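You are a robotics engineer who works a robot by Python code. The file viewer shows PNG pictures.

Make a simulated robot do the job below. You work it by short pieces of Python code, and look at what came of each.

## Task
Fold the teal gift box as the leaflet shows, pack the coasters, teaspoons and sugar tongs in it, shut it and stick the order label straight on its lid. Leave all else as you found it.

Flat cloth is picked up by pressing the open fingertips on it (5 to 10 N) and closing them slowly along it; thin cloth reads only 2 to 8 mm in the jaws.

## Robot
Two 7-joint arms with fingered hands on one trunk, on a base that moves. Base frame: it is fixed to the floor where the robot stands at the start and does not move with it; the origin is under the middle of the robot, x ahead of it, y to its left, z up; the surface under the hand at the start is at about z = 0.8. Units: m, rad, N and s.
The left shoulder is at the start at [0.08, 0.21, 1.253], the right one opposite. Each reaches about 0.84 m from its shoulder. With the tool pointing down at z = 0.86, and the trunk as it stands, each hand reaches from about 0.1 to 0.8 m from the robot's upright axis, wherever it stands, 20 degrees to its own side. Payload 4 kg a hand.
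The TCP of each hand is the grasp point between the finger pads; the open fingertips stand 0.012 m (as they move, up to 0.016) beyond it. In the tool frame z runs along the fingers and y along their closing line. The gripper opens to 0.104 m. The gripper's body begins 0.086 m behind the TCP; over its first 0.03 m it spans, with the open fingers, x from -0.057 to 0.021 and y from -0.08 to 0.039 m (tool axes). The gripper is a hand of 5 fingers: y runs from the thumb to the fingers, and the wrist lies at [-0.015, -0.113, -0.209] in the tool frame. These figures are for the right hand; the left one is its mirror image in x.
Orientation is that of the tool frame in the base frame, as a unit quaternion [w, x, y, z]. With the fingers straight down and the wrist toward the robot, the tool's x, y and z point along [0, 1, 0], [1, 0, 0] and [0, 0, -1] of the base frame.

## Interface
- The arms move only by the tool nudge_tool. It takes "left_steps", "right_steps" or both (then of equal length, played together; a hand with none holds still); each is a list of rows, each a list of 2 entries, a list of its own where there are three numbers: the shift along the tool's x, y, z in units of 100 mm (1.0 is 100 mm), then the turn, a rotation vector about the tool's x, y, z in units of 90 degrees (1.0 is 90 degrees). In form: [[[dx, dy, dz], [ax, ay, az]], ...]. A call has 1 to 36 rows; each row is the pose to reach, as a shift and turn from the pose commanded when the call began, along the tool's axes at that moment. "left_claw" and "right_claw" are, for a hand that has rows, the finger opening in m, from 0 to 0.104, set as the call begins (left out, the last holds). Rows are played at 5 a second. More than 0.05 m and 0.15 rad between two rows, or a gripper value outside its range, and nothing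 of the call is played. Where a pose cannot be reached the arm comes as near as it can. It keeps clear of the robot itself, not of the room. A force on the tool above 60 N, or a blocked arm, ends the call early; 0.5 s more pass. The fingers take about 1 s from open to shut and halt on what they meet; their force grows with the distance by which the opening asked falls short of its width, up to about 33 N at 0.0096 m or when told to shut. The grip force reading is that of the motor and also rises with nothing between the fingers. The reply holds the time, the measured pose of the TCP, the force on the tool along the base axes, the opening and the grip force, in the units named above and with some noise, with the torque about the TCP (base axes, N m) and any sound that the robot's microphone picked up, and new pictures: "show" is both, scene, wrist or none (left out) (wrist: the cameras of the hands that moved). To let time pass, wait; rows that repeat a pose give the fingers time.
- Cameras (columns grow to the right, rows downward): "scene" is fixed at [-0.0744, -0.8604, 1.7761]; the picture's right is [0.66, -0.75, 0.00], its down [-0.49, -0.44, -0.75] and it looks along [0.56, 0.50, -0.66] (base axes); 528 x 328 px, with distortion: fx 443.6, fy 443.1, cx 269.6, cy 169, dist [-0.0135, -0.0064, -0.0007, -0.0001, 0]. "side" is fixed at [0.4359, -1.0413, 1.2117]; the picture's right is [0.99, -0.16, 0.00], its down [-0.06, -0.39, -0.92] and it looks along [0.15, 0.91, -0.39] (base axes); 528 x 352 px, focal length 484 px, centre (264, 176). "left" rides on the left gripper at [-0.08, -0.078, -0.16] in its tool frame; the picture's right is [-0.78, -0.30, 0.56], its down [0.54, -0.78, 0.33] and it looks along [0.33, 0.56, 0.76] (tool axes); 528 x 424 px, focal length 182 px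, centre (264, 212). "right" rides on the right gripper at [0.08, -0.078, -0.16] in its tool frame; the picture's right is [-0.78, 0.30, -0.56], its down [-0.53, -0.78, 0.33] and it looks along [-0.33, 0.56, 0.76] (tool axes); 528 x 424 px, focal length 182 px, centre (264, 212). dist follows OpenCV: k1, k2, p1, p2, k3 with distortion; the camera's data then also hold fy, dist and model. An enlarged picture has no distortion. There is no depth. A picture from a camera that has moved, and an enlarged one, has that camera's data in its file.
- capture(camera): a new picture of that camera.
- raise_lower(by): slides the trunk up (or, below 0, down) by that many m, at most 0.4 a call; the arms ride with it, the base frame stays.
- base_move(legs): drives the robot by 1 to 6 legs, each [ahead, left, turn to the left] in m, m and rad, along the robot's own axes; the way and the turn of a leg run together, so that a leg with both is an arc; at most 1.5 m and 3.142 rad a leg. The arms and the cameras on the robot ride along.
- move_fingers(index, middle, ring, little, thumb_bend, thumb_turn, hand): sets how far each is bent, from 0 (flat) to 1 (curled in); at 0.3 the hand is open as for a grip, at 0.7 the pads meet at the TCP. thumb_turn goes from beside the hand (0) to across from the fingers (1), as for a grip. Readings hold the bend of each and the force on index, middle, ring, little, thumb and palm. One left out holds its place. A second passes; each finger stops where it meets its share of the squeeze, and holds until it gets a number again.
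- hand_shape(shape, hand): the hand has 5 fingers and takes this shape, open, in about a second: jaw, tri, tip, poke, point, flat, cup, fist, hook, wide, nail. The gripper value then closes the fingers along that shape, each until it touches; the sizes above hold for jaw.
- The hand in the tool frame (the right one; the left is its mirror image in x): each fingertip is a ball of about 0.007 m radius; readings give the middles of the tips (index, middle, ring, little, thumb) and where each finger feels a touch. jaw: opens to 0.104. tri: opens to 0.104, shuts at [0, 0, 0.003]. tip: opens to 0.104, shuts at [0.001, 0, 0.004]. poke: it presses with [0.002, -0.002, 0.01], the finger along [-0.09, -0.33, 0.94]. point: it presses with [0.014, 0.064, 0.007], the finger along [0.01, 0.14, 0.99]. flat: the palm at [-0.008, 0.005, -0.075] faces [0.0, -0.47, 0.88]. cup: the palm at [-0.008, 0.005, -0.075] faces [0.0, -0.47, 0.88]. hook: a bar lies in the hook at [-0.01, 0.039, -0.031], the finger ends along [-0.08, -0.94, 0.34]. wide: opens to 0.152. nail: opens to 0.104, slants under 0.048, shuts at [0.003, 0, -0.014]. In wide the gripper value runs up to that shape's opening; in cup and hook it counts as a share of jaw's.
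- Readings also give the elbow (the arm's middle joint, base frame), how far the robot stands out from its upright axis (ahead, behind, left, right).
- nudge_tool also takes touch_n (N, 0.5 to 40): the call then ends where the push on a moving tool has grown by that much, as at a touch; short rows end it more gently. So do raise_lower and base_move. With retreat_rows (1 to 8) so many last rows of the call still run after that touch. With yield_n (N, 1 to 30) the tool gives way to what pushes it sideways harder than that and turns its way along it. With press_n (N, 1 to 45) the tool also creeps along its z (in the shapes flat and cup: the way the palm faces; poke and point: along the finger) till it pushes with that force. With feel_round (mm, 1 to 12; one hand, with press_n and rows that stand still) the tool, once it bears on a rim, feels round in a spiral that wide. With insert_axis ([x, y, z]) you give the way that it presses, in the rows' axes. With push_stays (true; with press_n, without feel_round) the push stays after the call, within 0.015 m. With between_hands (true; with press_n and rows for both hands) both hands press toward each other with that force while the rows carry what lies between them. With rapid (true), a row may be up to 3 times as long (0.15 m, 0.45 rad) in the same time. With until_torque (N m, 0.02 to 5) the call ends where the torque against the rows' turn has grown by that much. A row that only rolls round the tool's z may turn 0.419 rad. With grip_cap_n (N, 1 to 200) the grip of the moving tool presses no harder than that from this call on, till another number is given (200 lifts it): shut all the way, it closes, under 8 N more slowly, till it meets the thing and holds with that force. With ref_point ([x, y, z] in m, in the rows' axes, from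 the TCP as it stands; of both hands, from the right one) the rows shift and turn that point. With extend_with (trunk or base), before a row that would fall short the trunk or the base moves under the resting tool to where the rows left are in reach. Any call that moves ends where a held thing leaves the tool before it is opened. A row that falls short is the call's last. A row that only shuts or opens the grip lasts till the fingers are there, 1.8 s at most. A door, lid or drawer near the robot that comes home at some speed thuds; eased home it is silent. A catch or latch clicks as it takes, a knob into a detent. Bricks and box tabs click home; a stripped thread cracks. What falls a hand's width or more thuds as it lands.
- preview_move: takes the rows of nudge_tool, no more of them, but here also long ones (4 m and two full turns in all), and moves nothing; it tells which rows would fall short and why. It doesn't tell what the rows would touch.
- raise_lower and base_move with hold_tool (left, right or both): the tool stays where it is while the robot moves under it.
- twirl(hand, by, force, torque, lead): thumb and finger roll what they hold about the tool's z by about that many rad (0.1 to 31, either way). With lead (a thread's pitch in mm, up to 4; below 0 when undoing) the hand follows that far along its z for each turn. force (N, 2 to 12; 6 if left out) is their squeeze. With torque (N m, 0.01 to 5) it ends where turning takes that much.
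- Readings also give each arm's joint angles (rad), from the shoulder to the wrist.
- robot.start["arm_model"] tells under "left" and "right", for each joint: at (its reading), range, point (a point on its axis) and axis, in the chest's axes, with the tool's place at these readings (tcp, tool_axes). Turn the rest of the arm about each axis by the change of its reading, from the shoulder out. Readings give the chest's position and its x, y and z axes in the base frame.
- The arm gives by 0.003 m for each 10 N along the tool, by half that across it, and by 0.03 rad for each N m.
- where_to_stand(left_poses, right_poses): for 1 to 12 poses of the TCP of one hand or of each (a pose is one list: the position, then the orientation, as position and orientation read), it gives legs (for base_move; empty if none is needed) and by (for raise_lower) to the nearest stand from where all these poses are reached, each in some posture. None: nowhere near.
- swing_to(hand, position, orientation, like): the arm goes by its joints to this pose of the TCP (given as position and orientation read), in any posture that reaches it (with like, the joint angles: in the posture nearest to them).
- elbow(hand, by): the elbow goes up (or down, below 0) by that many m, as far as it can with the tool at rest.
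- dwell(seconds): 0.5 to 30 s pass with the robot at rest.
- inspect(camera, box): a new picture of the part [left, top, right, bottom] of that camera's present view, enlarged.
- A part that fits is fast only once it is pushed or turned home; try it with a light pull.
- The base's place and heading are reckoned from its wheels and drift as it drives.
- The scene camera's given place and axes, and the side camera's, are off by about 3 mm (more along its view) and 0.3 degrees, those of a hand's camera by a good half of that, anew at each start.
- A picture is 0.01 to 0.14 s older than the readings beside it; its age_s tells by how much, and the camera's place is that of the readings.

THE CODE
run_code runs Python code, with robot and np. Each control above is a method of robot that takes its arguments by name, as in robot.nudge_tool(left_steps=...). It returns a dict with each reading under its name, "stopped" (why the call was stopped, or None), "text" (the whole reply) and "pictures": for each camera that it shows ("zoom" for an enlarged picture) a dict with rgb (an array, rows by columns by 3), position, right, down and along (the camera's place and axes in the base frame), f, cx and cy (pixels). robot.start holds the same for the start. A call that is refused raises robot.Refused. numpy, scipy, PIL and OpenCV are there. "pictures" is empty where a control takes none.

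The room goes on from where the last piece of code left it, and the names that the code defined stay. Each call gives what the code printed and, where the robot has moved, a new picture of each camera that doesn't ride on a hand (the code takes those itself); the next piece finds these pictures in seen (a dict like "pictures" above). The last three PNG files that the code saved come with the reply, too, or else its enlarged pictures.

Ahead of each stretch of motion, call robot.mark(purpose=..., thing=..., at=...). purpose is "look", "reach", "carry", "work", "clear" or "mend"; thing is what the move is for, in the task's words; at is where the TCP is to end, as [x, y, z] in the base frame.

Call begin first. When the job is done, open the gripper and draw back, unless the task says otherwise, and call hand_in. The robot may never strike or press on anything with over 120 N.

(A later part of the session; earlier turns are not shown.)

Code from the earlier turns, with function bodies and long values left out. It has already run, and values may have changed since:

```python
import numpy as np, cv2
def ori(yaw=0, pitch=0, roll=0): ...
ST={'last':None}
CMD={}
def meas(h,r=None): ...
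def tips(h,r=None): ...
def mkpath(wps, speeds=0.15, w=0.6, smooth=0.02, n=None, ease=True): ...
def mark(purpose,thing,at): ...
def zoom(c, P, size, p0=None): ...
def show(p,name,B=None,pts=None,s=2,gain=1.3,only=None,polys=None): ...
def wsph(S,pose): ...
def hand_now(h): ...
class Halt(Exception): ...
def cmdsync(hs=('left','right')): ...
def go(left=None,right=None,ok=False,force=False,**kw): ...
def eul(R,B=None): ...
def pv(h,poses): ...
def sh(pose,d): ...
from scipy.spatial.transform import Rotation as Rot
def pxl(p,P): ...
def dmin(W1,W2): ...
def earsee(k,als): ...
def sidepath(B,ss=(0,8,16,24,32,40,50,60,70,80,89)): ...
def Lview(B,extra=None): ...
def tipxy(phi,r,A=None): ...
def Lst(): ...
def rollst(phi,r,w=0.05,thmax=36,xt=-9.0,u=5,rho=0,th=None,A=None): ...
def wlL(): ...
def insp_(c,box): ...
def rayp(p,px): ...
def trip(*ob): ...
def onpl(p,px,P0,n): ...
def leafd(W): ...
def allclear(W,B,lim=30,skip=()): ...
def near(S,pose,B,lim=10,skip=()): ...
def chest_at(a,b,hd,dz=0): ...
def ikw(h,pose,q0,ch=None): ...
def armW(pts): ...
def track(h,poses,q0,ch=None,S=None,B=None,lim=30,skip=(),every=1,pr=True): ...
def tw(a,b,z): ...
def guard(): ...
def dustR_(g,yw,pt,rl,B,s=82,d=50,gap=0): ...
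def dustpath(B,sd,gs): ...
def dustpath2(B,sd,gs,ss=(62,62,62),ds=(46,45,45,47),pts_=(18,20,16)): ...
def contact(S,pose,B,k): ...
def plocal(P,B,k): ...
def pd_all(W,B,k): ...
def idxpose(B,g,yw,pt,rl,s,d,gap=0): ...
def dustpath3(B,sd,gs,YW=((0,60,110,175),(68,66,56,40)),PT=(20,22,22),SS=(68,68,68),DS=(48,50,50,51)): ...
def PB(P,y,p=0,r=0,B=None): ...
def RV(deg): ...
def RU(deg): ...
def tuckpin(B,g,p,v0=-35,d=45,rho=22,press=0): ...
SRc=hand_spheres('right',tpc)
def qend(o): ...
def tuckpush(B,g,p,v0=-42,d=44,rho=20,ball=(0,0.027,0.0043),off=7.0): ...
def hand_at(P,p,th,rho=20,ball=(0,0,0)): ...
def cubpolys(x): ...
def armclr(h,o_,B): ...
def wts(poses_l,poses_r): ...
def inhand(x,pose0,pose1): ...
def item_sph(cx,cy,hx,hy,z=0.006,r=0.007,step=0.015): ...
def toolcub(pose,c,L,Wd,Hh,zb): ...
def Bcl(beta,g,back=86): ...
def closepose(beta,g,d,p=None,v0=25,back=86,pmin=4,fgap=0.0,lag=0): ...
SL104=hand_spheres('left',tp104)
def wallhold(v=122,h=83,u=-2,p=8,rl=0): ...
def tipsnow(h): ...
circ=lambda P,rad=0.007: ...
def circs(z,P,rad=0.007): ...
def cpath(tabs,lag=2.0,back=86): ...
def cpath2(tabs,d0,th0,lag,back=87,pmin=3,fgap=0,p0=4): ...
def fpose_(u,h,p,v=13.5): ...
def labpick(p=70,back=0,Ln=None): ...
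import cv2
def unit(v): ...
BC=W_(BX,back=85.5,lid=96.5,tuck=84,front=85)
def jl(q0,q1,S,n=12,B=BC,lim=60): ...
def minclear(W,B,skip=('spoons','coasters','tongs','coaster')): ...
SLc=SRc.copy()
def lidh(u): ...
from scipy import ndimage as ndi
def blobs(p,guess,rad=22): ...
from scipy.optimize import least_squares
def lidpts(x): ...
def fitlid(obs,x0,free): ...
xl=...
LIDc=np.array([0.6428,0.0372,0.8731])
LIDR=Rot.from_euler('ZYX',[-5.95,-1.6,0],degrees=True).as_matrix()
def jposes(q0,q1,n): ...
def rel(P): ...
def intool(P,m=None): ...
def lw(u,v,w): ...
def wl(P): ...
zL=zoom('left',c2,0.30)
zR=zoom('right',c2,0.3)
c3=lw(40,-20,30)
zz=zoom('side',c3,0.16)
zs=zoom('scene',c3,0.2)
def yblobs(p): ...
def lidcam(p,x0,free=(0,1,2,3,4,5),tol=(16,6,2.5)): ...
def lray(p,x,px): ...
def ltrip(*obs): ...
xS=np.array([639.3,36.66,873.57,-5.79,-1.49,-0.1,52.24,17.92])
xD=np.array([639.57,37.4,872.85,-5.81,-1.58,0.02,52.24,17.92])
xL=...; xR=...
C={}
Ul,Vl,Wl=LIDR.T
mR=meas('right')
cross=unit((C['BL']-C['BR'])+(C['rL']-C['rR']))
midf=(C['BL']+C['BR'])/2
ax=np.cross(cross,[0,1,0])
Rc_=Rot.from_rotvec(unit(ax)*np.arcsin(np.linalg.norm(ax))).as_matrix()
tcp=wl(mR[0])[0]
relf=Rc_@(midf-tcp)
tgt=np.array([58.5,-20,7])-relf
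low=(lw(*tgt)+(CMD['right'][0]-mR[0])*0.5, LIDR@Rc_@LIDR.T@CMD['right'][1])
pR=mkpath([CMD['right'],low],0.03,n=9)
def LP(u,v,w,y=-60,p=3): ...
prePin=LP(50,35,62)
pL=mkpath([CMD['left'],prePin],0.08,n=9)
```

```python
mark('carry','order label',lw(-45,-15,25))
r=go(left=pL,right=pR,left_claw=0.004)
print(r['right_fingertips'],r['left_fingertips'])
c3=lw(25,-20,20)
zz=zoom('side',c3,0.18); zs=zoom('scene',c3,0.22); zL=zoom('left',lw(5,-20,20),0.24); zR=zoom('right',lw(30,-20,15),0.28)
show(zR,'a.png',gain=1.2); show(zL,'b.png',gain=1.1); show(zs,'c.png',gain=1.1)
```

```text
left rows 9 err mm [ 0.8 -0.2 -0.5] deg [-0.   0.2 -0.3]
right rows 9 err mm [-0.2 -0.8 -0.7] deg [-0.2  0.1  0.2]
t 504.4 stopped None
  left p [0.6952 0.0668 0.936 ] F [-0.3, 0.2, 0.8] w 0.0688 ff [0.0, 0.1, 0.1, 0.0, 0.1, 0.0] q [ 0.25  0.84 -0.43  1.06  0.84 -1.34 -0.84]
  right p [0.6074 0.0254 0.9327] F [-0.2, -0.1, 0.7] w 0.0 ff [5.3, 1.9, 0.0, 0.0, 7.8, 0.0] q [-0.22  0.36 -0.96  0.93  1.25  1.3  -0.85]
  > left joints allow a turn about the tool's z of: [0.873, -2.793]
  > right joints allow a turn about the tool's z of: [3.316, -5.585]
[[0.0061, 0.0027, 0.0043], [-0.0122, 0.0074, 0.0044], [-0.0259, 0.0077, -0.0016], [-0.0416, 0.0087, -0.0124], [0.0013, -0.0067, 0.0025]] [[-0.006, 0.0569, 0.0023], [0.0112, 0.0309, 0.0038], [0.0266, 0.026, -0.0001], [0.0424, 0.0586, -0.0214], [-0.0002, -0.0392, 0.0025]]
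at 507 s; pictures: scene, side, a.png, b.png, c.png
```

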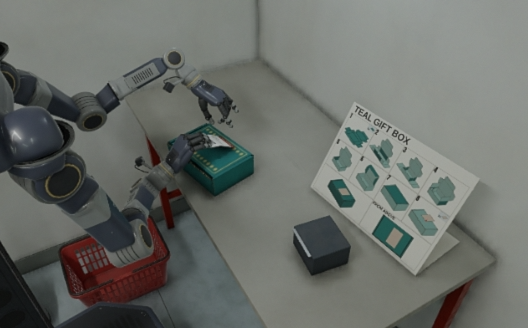

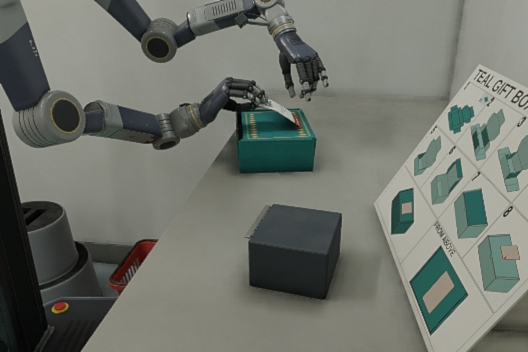

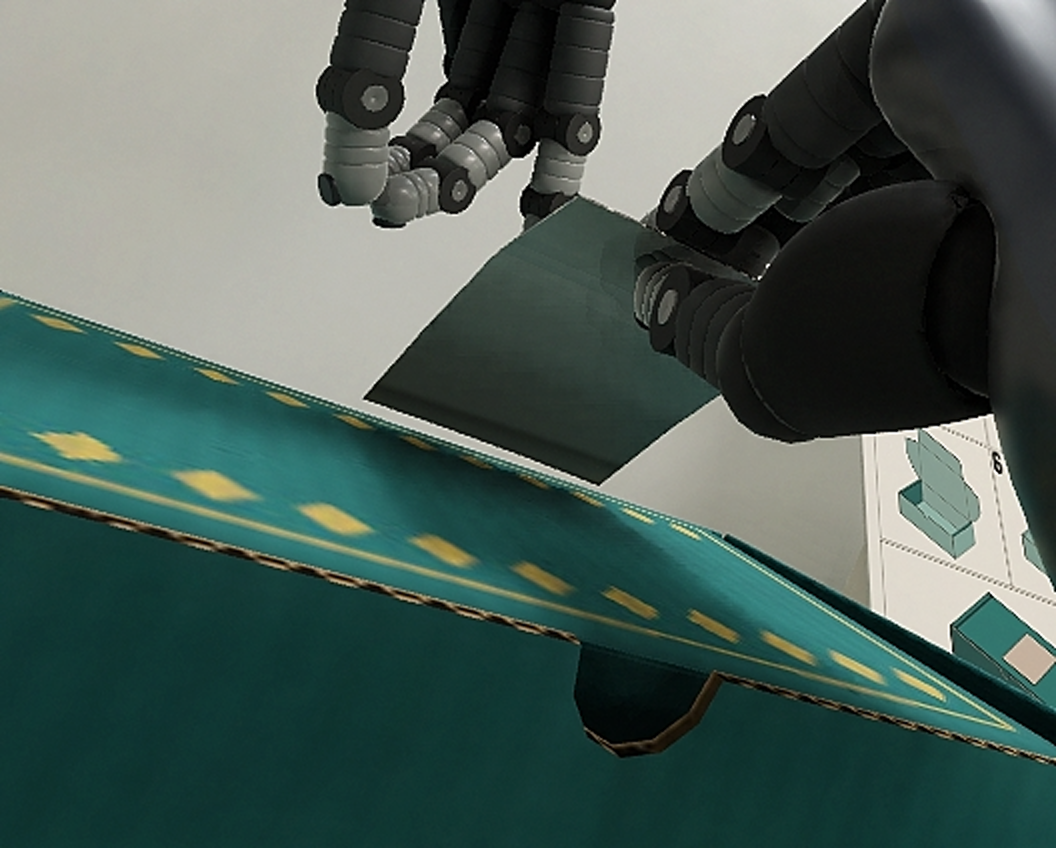

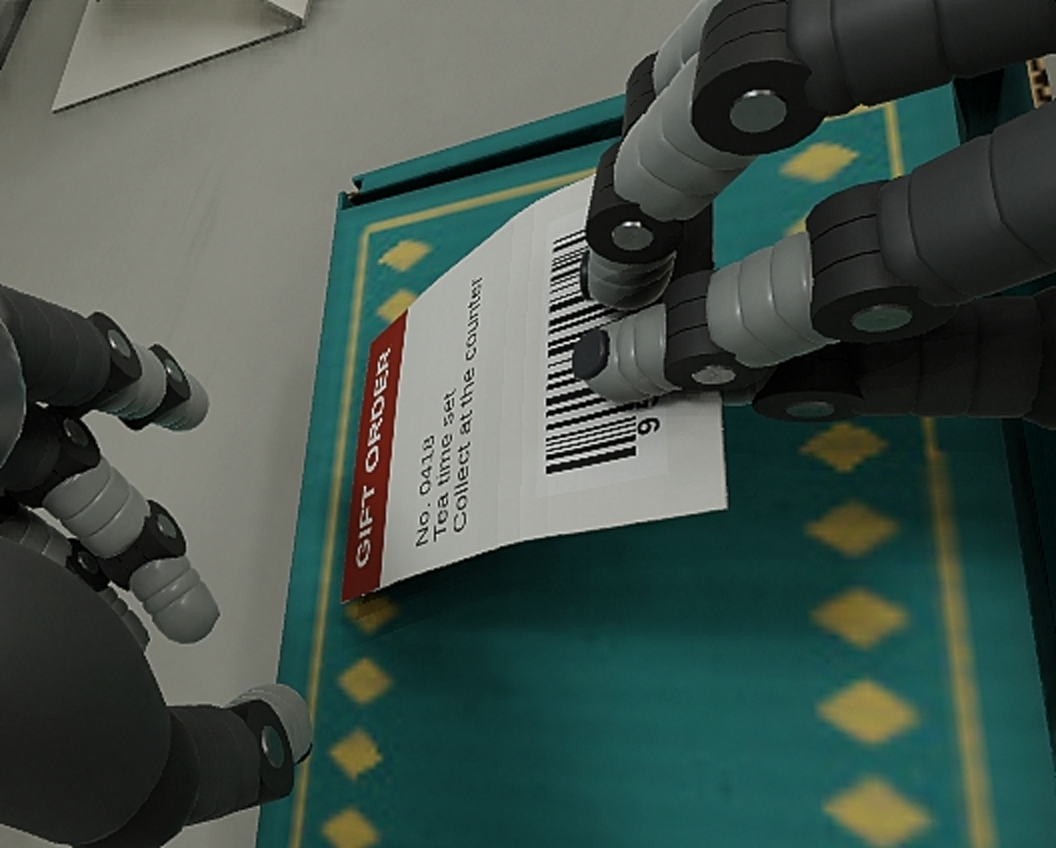

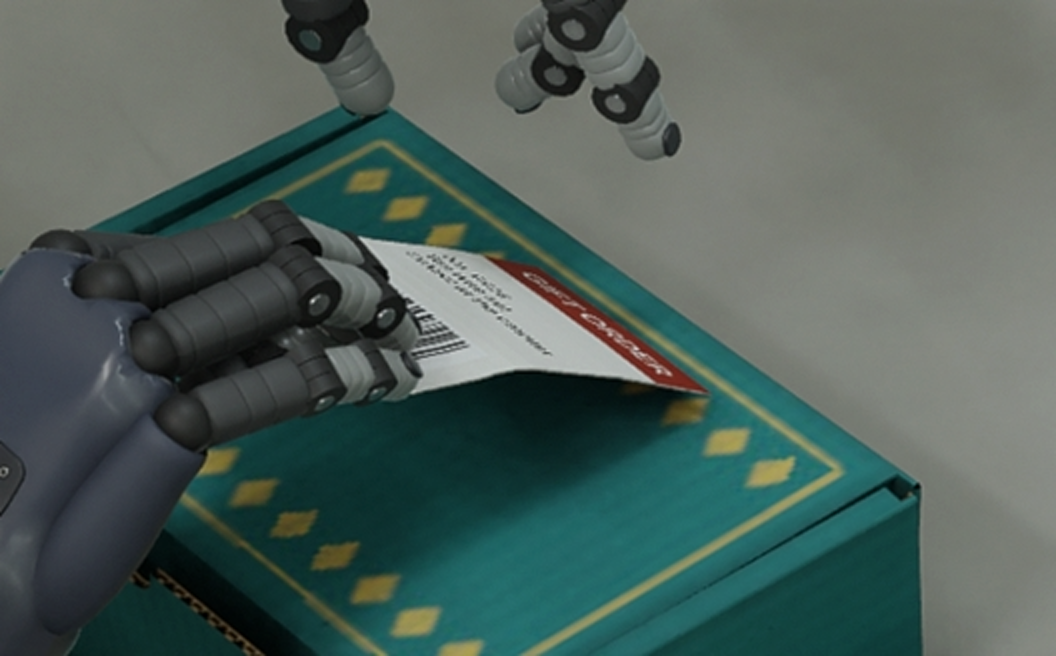

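```python
mL=meas('left'); tl=tipsnow('left'); print(np.round((tl-mL[0])@mL[1]*1000,1)); print(ST['last']['left_bend'],ST['last']['left_grip_force'])
for nm,p,x in (('scene',zs,xS),('side',zz,xD),('left',zL,xL),('right',zR,xR)):
    y,n,e=lidcam(p,x); print(nm,np.round(y[:6],2),n,round(e,2))
    if nm=='left': xL=y
    if nm=='right': xR=y
C={}
for nm,ob in dict(BL=[(zs,xS,(527,265)),(zL,xL,(342,603)),(zR,xR,(363,399))],BR=[(zs,xS,(710,394)),(zL,xL,(371,343)),(zR,xR,(599,485))],
   rL=[(zs,xS,(485,257)),(zL,xL,(379,588))],rR=[(zs,xS,(656,384)),(zL,xL,(407,312))],FL=[(zL,xL,(727,508)),(zR,xR,(578,194))]).items():
    P,e=ltrip(*ob); C[nm]=P; print(nm,np.round(P,1),e)
print('far edge',np.round(C['BL']-C['BR'],1),np.linalg.norm(C['BL']-C['BR']),'red',np.round(C['rL']-C['rR'],1))
print('TCP',np.round(wl(meas('right')[0]),1)); print(np.round(wl(tips('right')),1))
show(zz,'a.png',gain=1.1); show(zoom('side',mL[0]+np.array([0,0,0.04]),0.25),'b.png')
```

```text
[[ -6.   25.4   3.5]
 [ 10.1   8.4   3.8]
 [ 26.8   8.3   0.1]
 [ 42.7  35.7 -12.8]
 [ -0.2 -10.3   2.3]]
[0.32, 0.52, 0.56, 0.29, 0.44, 0.99] 0.0
scene [637.75  34.46 875.45  -5.85  -1.44  -0.12] 11 0.49
side [639.37  35.81 873.24  -5.85  -1.57  -0.01] 15 0.41
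left [642.29  36.69 873.02  -6.    -1.88  -0.33] 11 0.72
right [641.03  38.22 873.42  -5.97  -1.64  -0.05] 16 0.28
BL [56.3 18.1  6.3] [1.0, 0.8, 1.1]
BR [ 57.9 -58.4   4.3] [0.6, 0.2, 0.5]
rL [41.1 17.1 18.7] [0.2, 0.2]
rR [ 40.8 -57.9  17.8] [0.2, 0.2]
FL [-38.7  16.5  63. ] [0.2, 0.2]
far edge [-1.6 76.5  2.1] 76.56647275165521 red [ 0.3 74.9  0.9]
TCP [[-32.3 -15.4  60.5]]
[[-27.4  -9.6  62.7]
 [-26.6 -28.2  65.6]
 [-32.7 -41.9  66.1]
 [-43.3 -57.6  68.2]
 [-31.4 -13.5  53.6]]
at 510 s; pictures: scene, side, a.png, b.png
```

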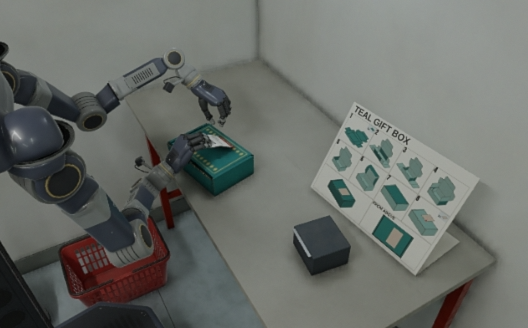

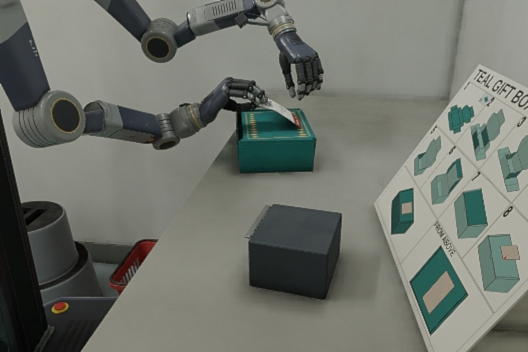

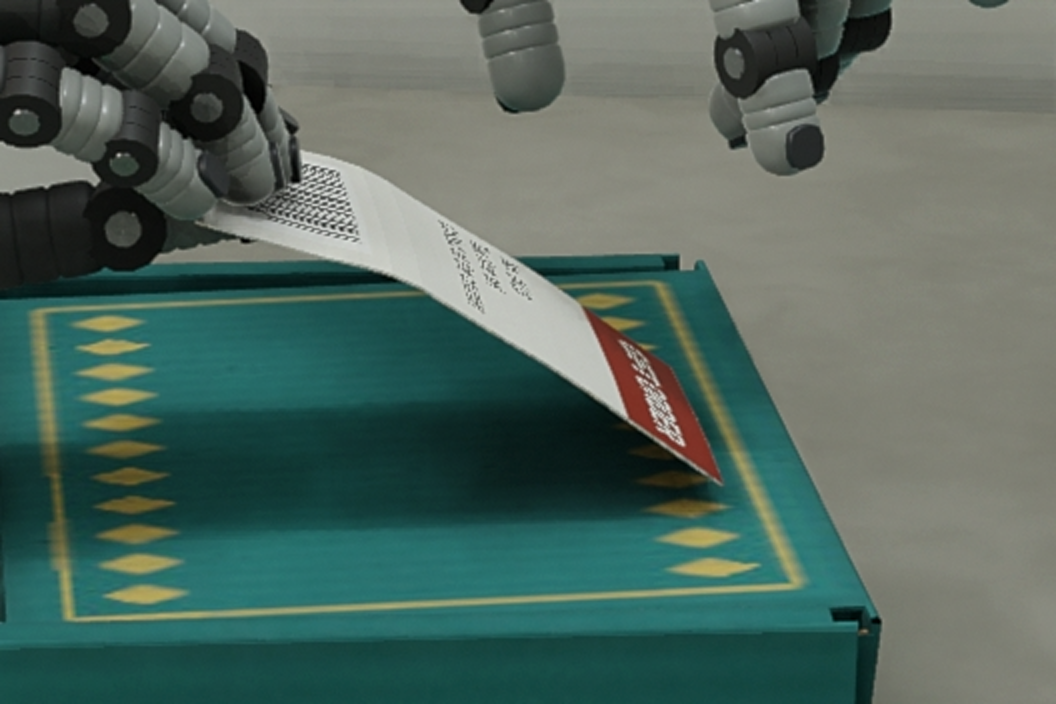

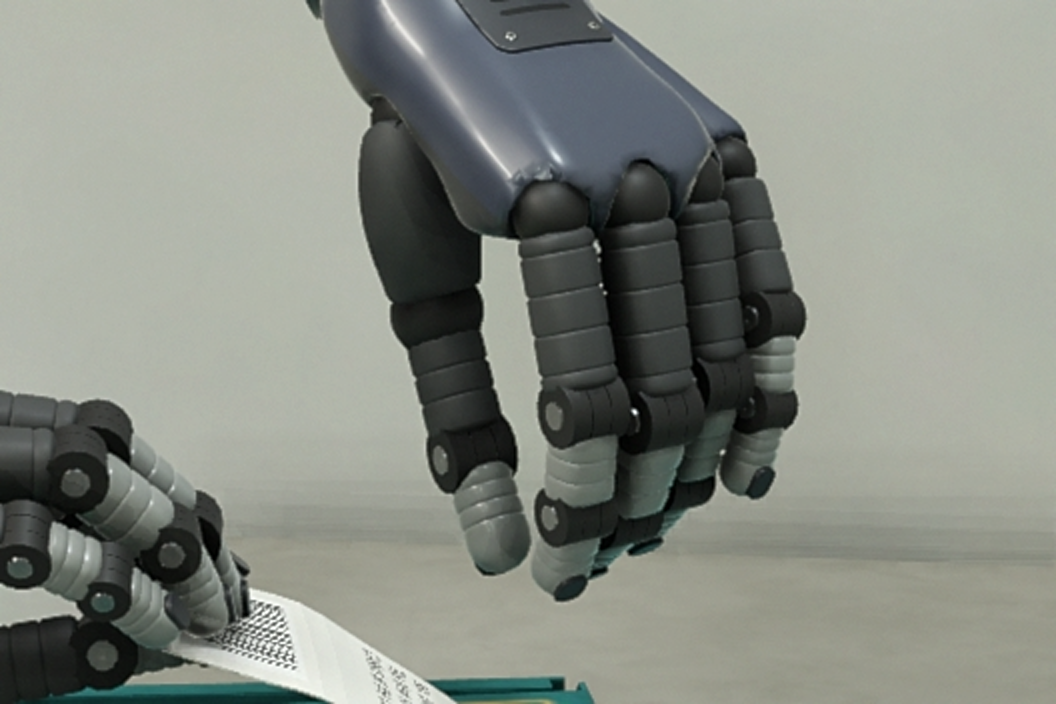

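```python
Rl0=LIDR.T@CMD['right'][1]
Rl1=Rot.from_rotvec(np.radians([-1.0,0,-0.5])).as_matrix()@Rl0
dcm=CMD['right'][0]-meas('right')[0]; print(np.round(dcm*1000,1))
def RP(u,v,w,dp): return (lw(u,v,w),LIDR@Rot.from_rotvec([0,np.radians(dp),0]).as_matrix()@Rl1)
wps=[CMD['right'],RP(-32.0,-13.6,56,0),RP(-39.2,-13.6,45.5,3),RP(-43.5,-13.6,35.5,8),RP(-44.5,-13.6,25,14)]
print([np.round((LIDR.T@p_[1])[:,2],2) for p_ in wps])
pR=mkpath(wps,0.022,smooth=0.003)
print(len(pR),near(SRc,pR[-1],BC,40,('spoons','tongs','coasters')),pv('right',pR+[RP(-90,-13.6,32,14),RP(-150,-60,70,14)]))
mark('work','order label',pR[-1][0])
try:
    r=go(right=pR,touch_n=4)
except Halt as e:
    print('HALT',e); cmdsync()
c3=lw(5,-20,10)
zz=zoom('side',c3,0.2); zs=zoom('scene',c3,0.22); zL=zoom('left',lw(5,-20,10),0.24); zR=zoom('right',lw(10,-20,10),0.28)
show(zz,'a.png',gain=1.2); show(zL,'b.png',gain=1.1); show(zs,'c.png',gain=1.1)
print(ST['last']['left_fingertips'])
```

```text
[0.2 0.8 0.7]
[array([ 0.97, -0.01, -0.24]), array([ 0.97, -0.02, -0.24]), array([ 0.96, -0.02, -0.29]), array([ 0.93, -0.02, -0.37]), array([ 0.89, -0.02, -0.46])]
12 lid:10(thumb) front:18(thumb) tuck:19(thumb) ['every row is in reach']
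right rows 12 err mm [0.2 0.1 1.2] deg [0.2 0.1 0. ]
t 512.3 stopped None
  right p [0.5967 0.0285 0.898 ] F [-0.5, 1.3, 0.4] w 0.0 ff [4.7, 2.1, 0.1, 0.1, 7.0, 0.0] q [-0.22  0.27 -0.9   1.08  1.4   1.13 -1.05]
  > right joints allow a turn about the tool's z of: [3.84, -5.411]
[[-0.0052, 0.0089, 0.0036], [0.0109, 0.009, 0.0041], [0.0274, 0.0084, 0.001], [0.0427, 0.011, -0.012], [-0.0002, -0.0093, 0.0033]]
at 512 s; pictures: scene, side, a.png, b.png, c.png
```

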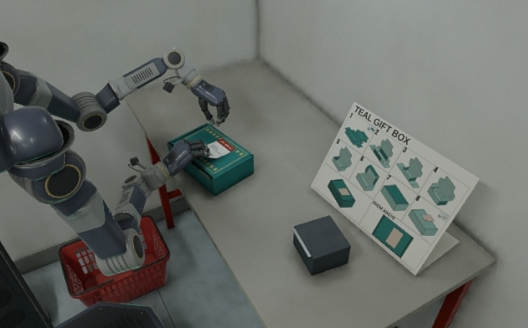

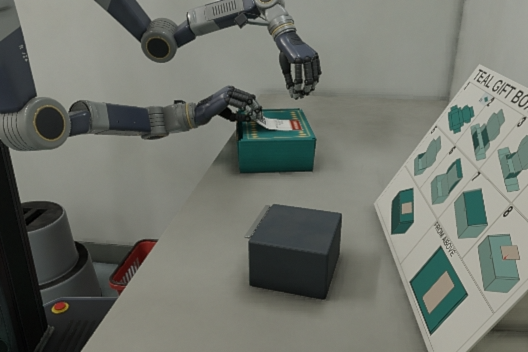

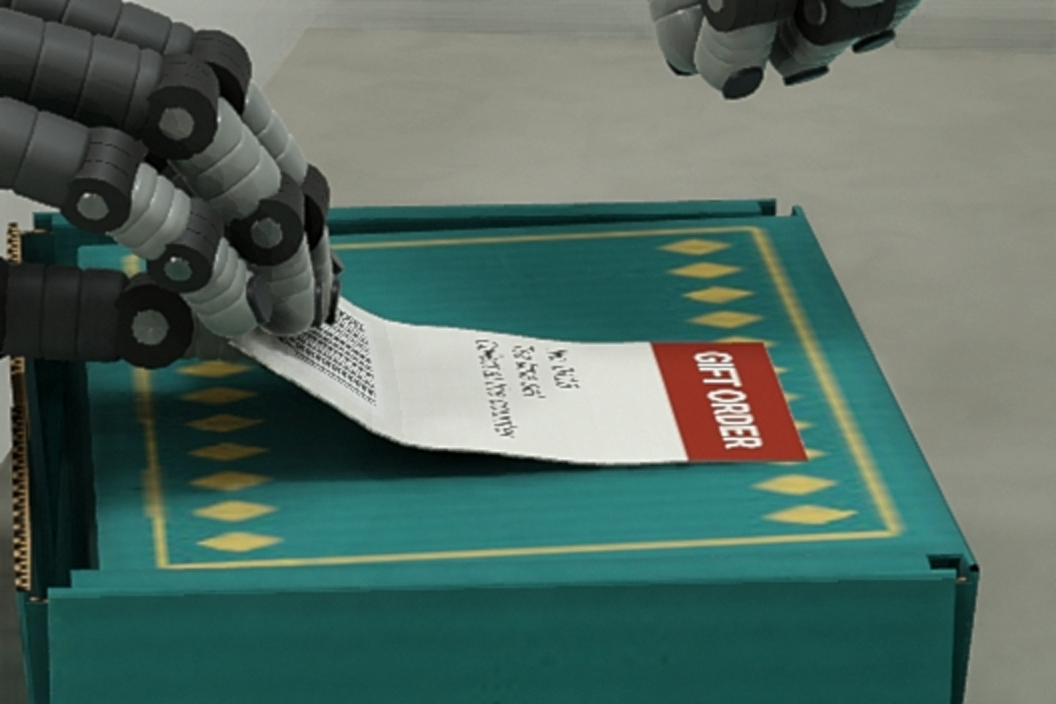

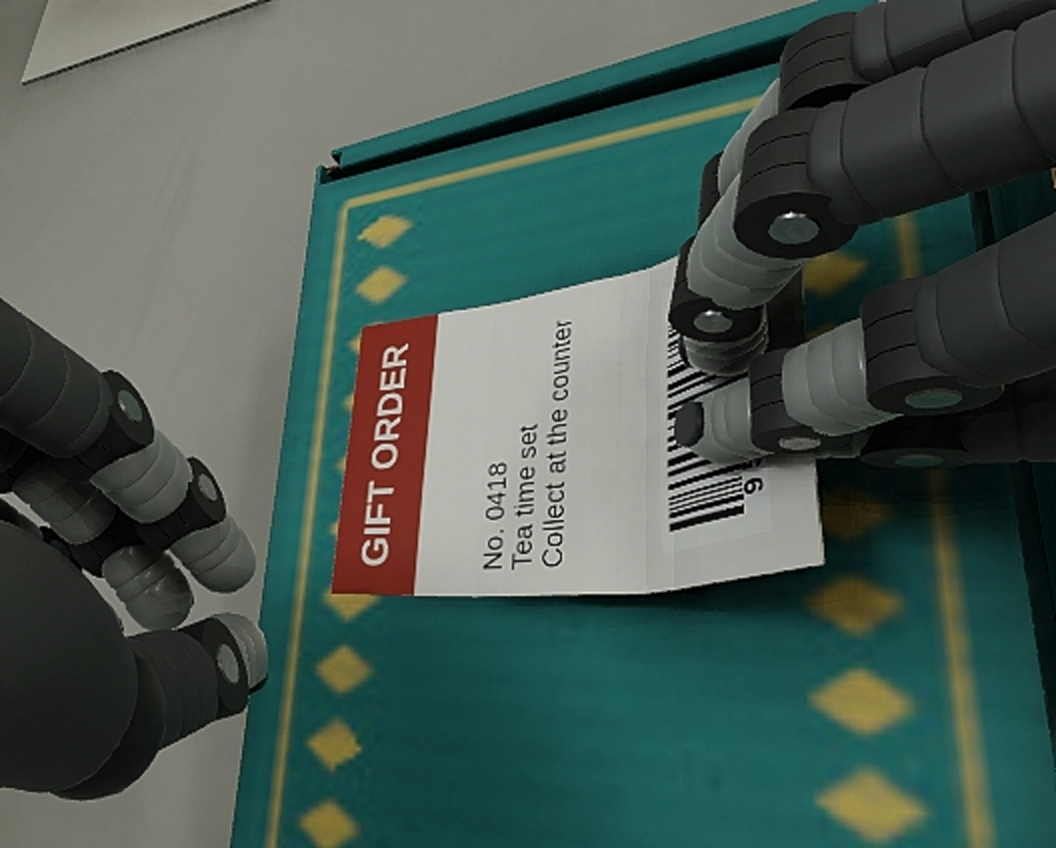

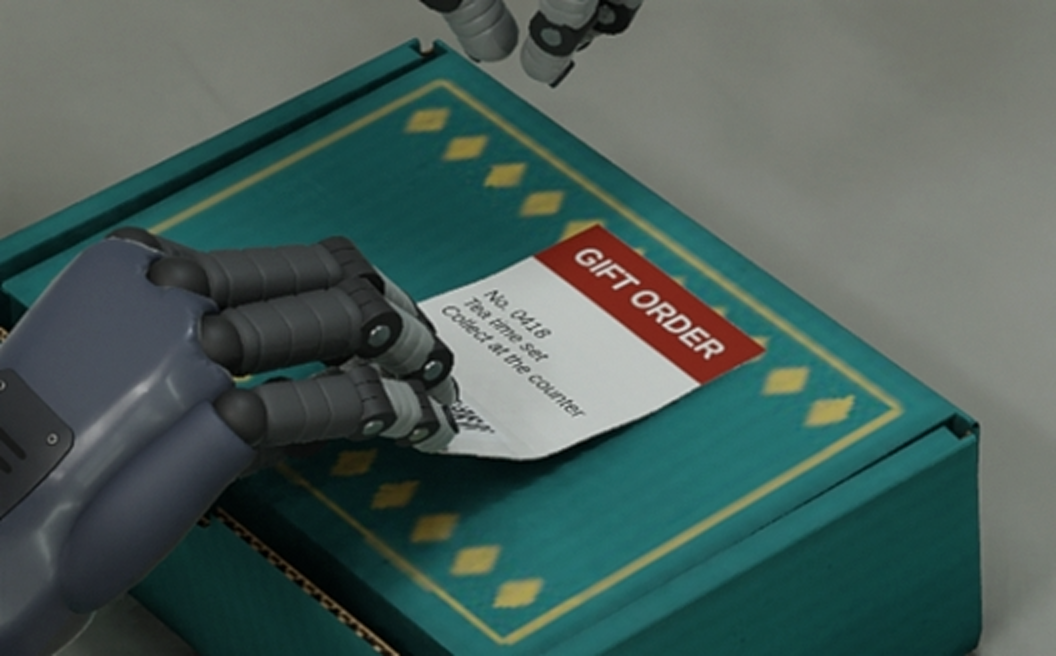

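```python
def lplane(p,x,px,w=0.4):
    o,d=lray(p,x,px); return o+d*(w-o[2])/d[2]
xL,n,e=lidcam(zL,xL,free=(0,1,2,3)); print(np.round(xL[:6],2),n,e)
xS2,n,e=lidcam(zs,xS,free=(0,1,3)); print(np.round(xS2[:6],2),n,e)
for nm,p,x,ob in (('left',zL,xL,dict(BL=(331,594),BR=(363,326),rL=(414,595),rR=(438,314))),('scene',zs,xS2,dict(BL=(598,223),BR=(766,350),rL=(533,255),rR=(701,385)))):
    c={k:lplane(p,x,v) for k,v in ob.items()}; print(nm,{k:np.round(v[:2],1).tolist() for k,v in c.items()})
    for a,b in (('BL','BR'),('rL','rR')): d=c[a]-c[b]; print('  angle',round(np.degrees(np.arctan2(-d[0],d[1])),2),'len',round(np.linalg.norm(d),1))
WRn=hand_now('right')
for u in (38,25,15,5): print(u,round(dmin(wsph(SLc,LP(u,-19,11)),WRn)))
```

```text
[642.28  36.66 872.7   -6.01  -1.88  -0.33] 7 0.4628806479212468
[639.35  36.52 873.57  -5.82  -1.49  -0.1 ] 9 0.42333449052778943
left {'BL': [57.3, 17.4], 'BR': [55.8, -58.7], 'rL': [35.1, 17.4], 'rR': [34.0, -58.7]}
  angle -1.12 len 76.1
  angle -0.83 len 76.1
scene {'BL': [57.7, 17.4], 'BR': [56.2, -58.4], 'rL': [35.9, 18.7], 'rR': [34.2, -57.6]}
  angle -1.15 len 75.8
  angle -1.26 len 76.4
38 54
25 41
15 31
5 21
at 512 s; pictures: none, as the robot has not moved
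```

```python
pL=mkpath([CMD['left'],LP(41,-12,34),LP(38,-19.5,16)],[0.08,0.04],smooth=0.012)
mark('work','order label',lw(38,-19.5,11))
r=go(left=pL)
r=go(left=[CMD['left']]*5,press_n=6,push_stays=True)
print(np.round(wl(tips('left')),1), r['left_ft_force'],r['right_ft_force'])
c3=lw(5,-20,10)
zz=zoom('side',c3,0.2); zs=zoom('scene',c3,0.22); zL=zoom('left',lw(5,-20,10),0.24)
show(zz,'a.png',gain=1.2); show(zL,'b.png',gain=1.1)
```

```text
left rows 10 err mm [-0.8 -0.9  1. ] deg [-0.2  0.2 -0.3]
t 514.5 stopped None
  left p [0.6773 0.013  0.8912] F [-0.1, 0.3, 0.0] w 0.0023 ff [0.0, 0.0, 0.1, 0.0, 0.0, 0.0] q [ 0.15  0.77 -0.46  1.02  0.79 -1.2  -0.8 ]
  > left joints allow a turn about the tool's z of: [0.873, -2.618]
left rows 5 err mm [-0.7  0.2 -2.2] deg [-0.1  0.1 -0.2]
t 515.7 stopped None
  left p [0.6774 0.0141 0.888 ] F [-1.1, 1.0, 6.4] w 0.0034 ff [0.0, 0.0, 0.0, 0.0, 6.0, 0.1] q [ 0.14  0.77 -0.45  1.01  0.8  -1.19 -0.81]
  > left joints allow a turn about the tool's z of: [0.873, -2.618]
[[ 37.2 -29.9  10.8]
 [ 51.2 -22.   10.2]
 [ 65.2 -13.1  13.3]
 [ 79.4  -7.1  26.4]
 [ 32.5 -11.6  10.1]] [-1.1, 1.0, 6.4] [1.3, -0.9, -0.3]
at 516 s; pictures: scene, side, a.png, b.png
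```

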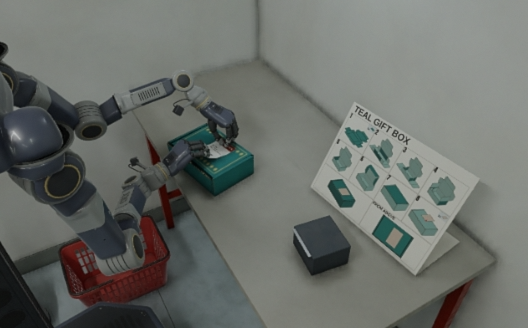

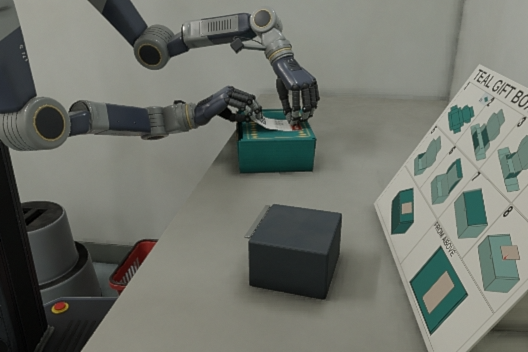

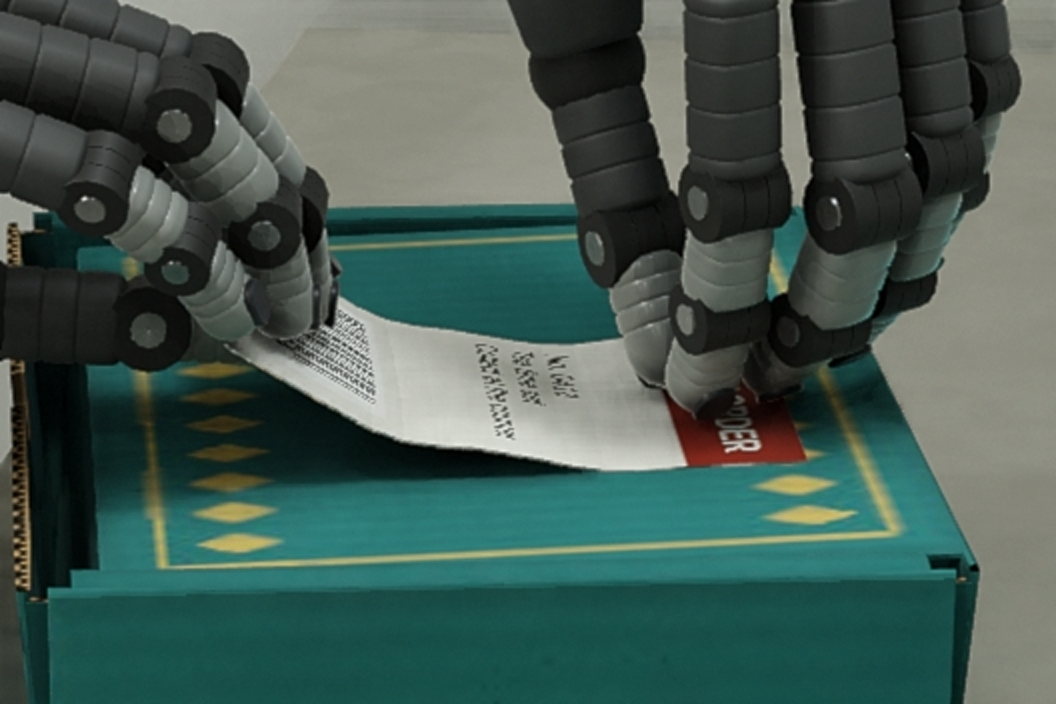

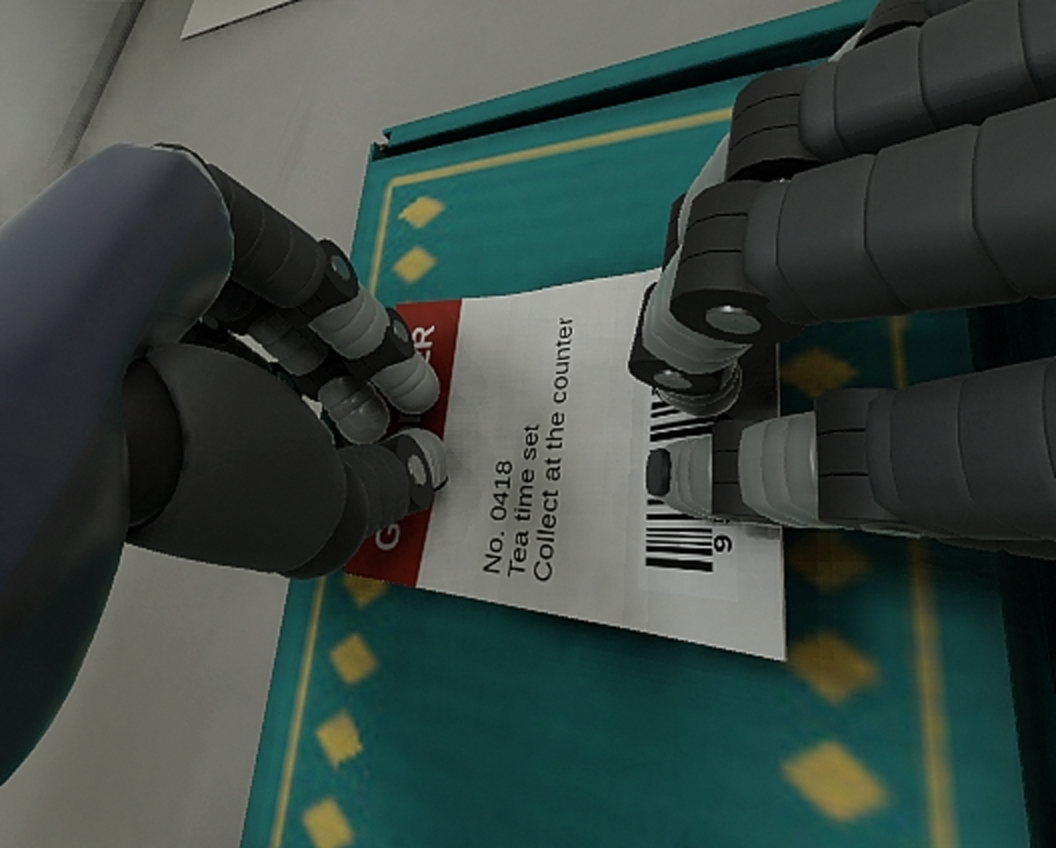

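```python
mark('clear','order label',lw(-95,-14,34))
p0=CMD['right']; p1=sh(p0,Wl*0.003)
try:
    r=go(right=mkpath([p0,p1],0.01,n=4),right_claw=0.016)
except Halt as e:
    print('HALT',e); cmdsync(('right',))
r=ST['last']; print(r['right_fingertips'],r['right_finger forces'],r['left_ft_force']); print(np.round(wl(tips('right')),1))
zz=zoom('side',c3,0.2); zL=zoom('left',lw(5,-20,10),0.24)
show(zz,'a.png',gain=1.2); show(zL,'b.png',gain=1.1)
```

```text
right rows 4 err mm [ 1.3 -0.8 -0.3] deg [ 0.2 -0.2  0.1]
t 518.6 stopped None
  right p [0.5977 0.0276 0.8995] F [0.6, -1.5, -0.6] w 0.0188 ff [0.0, 0.0, 0.0, 0.0, 0.5, 0.0] q [-0.22  0.27 -0.89  1.08  1.41  1.12 -1.05]
  > right joints allow a turn about the tool's z of: [1.571, -3.84]
[[0.006, 0.0151, 0.0043], [-0.0101, 0.0148, 0.004], [-0.0266, 0.0162, 0.0], [-0.0426, 0.0179, -0.0124], [-0.0002, -0.0181, 0.0023]] [0.0, 0.0, 0.0, 0.0, 0.5, 0.0] [-1.8, -0.5, 5.9]
[[-32.1  -9.6  39.4]
 [-33.3 -25.6  38.2]
 [-37.  -42.1  40.2]
 [-48.1 -58.   46.4]
 [-49.4 -13.   10.5]]
at 519 s; pictures: scene, side, a.png, b.png
```

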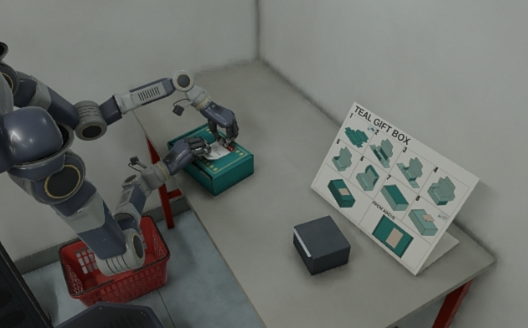

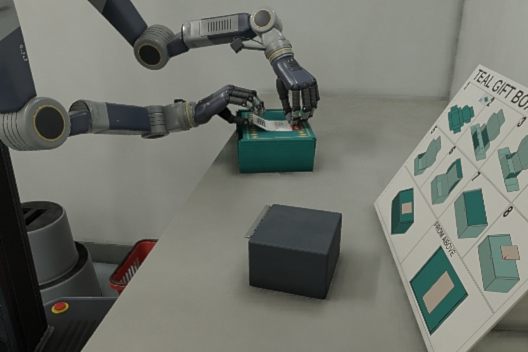

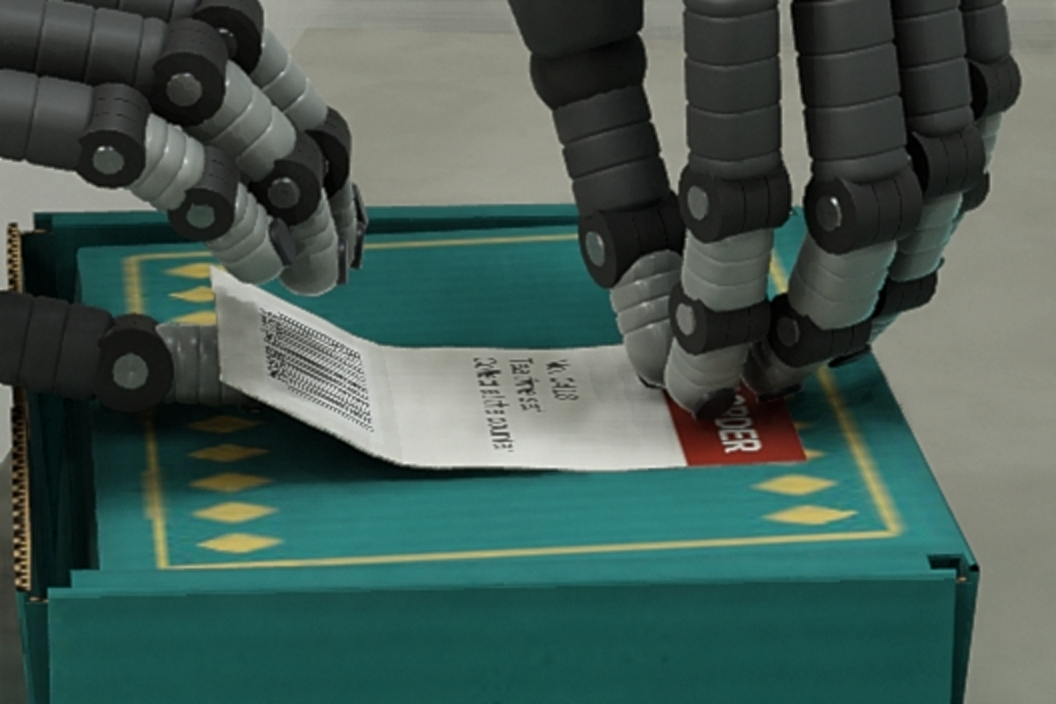

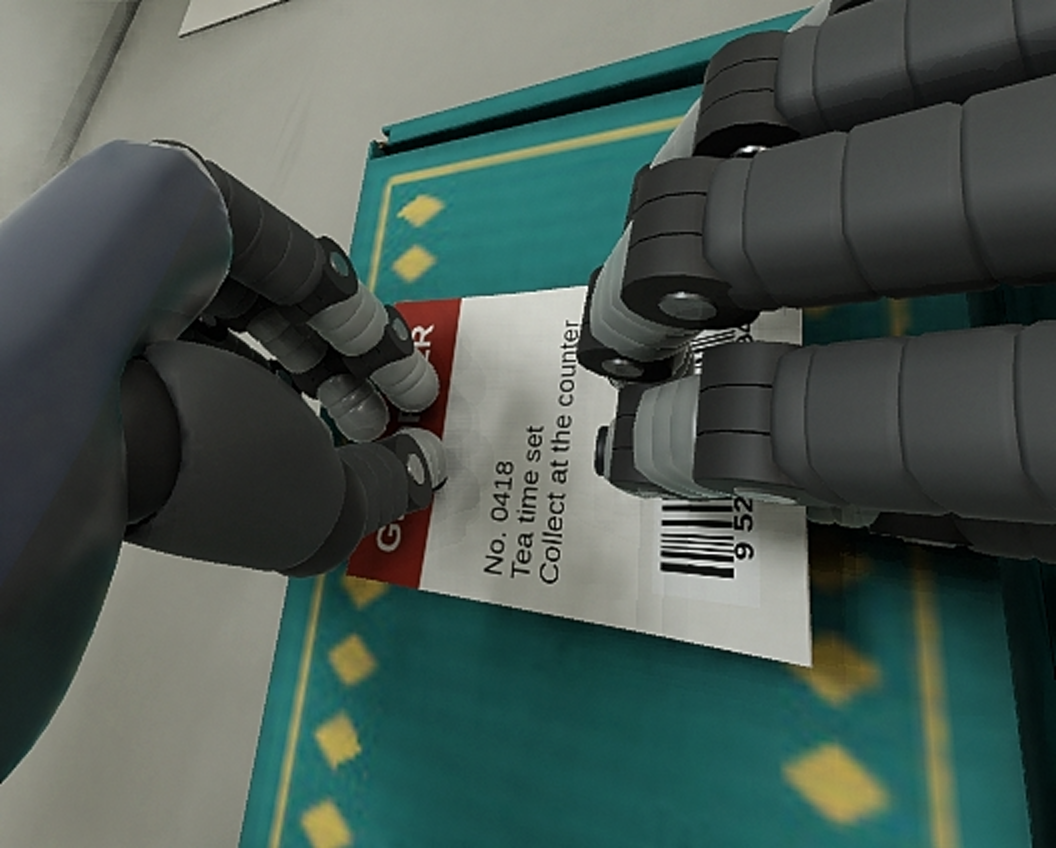

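```python
p0=CMD['right']
pR=mkpath([p0,sh(p0,-Ul*0.012+Wl*0.005),sh(p0,-Ul*0.030+Wl*0.014)],0.025,smooth=0.004,ease=False)
restR=(lw(-135,-190,105),ori(-12,66,0))
mark('clear','order label',restR[0])
r=go(right=pR,touch_n=4)
zz=zoom('side',c3,0.2); show(zz,'a.png',gain=1.2)
zL=zoom('left',lw(5,-20,10),0.24); show(zL,'b.png',gain=1.1)
p1=CMD['right']; wps=[p1,sh(p1,-Ul*0.03+Wl*0.025-Vl*0.02),restR]
pR2=mkpath(wps,[0.08,0.14]); o=track('right',pR2,np.array(r['right_joint angles']),S=SL104*np.array([-1]+[1]*(SL104.shape[1]-1)),B=BC,lim=40,skip=('spoons','tongs','coasters','label'),every=2); print(pv('right',pR2))
```

```text
right rows 7 err mm [ 29.3  -2.6 -11.6] deg [ 0.2 -0.2  0.1]
t 519.5 stopped stopped in row 2 (right hand): the force on the tool changed by as much as was asked; the commanded pose now lies on the row's line, as far along as the tool got
  right p [0.5955 0.0289 0.9014] F [-0.4, -0.2, -0.4] w 0.018 ff [0.0, 0.1, 0.0, 0.1, 0.2, 0.0] q [-0.22  0.27 -0.89  1.09  1.4   1.12 -1.06]
  > right joints allow a turn about the tool's z of: [1.571, -3.84]
  > stopped in row 2 (right hand): the force on the tool changed by as much as was asked; the commanded pose now lies on the row's line, as far along as the tool got
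[0.555 0.214 0.901] [-0.21  0.27 -0.89  1.09  1.41  1.11 -1.06]  front:-8(thumb) tuck:-7(thumb) lid:4(thumb) base:37(thumb) table:40(thumb)
[0.546 0.203 0.91 ] [-0.16  0.21 -0.89  1.18  1.36  1.08 -1.09]  front:-7(thumb) tuck:-2(thumb) lid:6(thumb)
[0.53  0.177 0.927] [-0.03  0.05 -0.87  1.34  1.23  0.97 -1.13]  front:4(thumb) tuck:20(thumb) lid:21(thumb)
[0.521 0.129 0.942] [ 0.09 -0.16 -0.74  1.52  0.97  0.77 -1.05]  front:25(thumb)
[0.513 0.077 0.958] [ 0.06 -0.32 -0.53  1.67  0.76  0.63 -0.9 ]  
[0.506 0.034 0.971] [-0.02 -0.41 -0.33  1.78  0.63  0.55 -0.77]  
[0.505 0.023 0.974] [-0.04 -0.43 -0.29  1.81  0.61  0.54 -0.74]  
['every row is in reach']
at 520 s; pictures: scene, side, a.png, b.png
```

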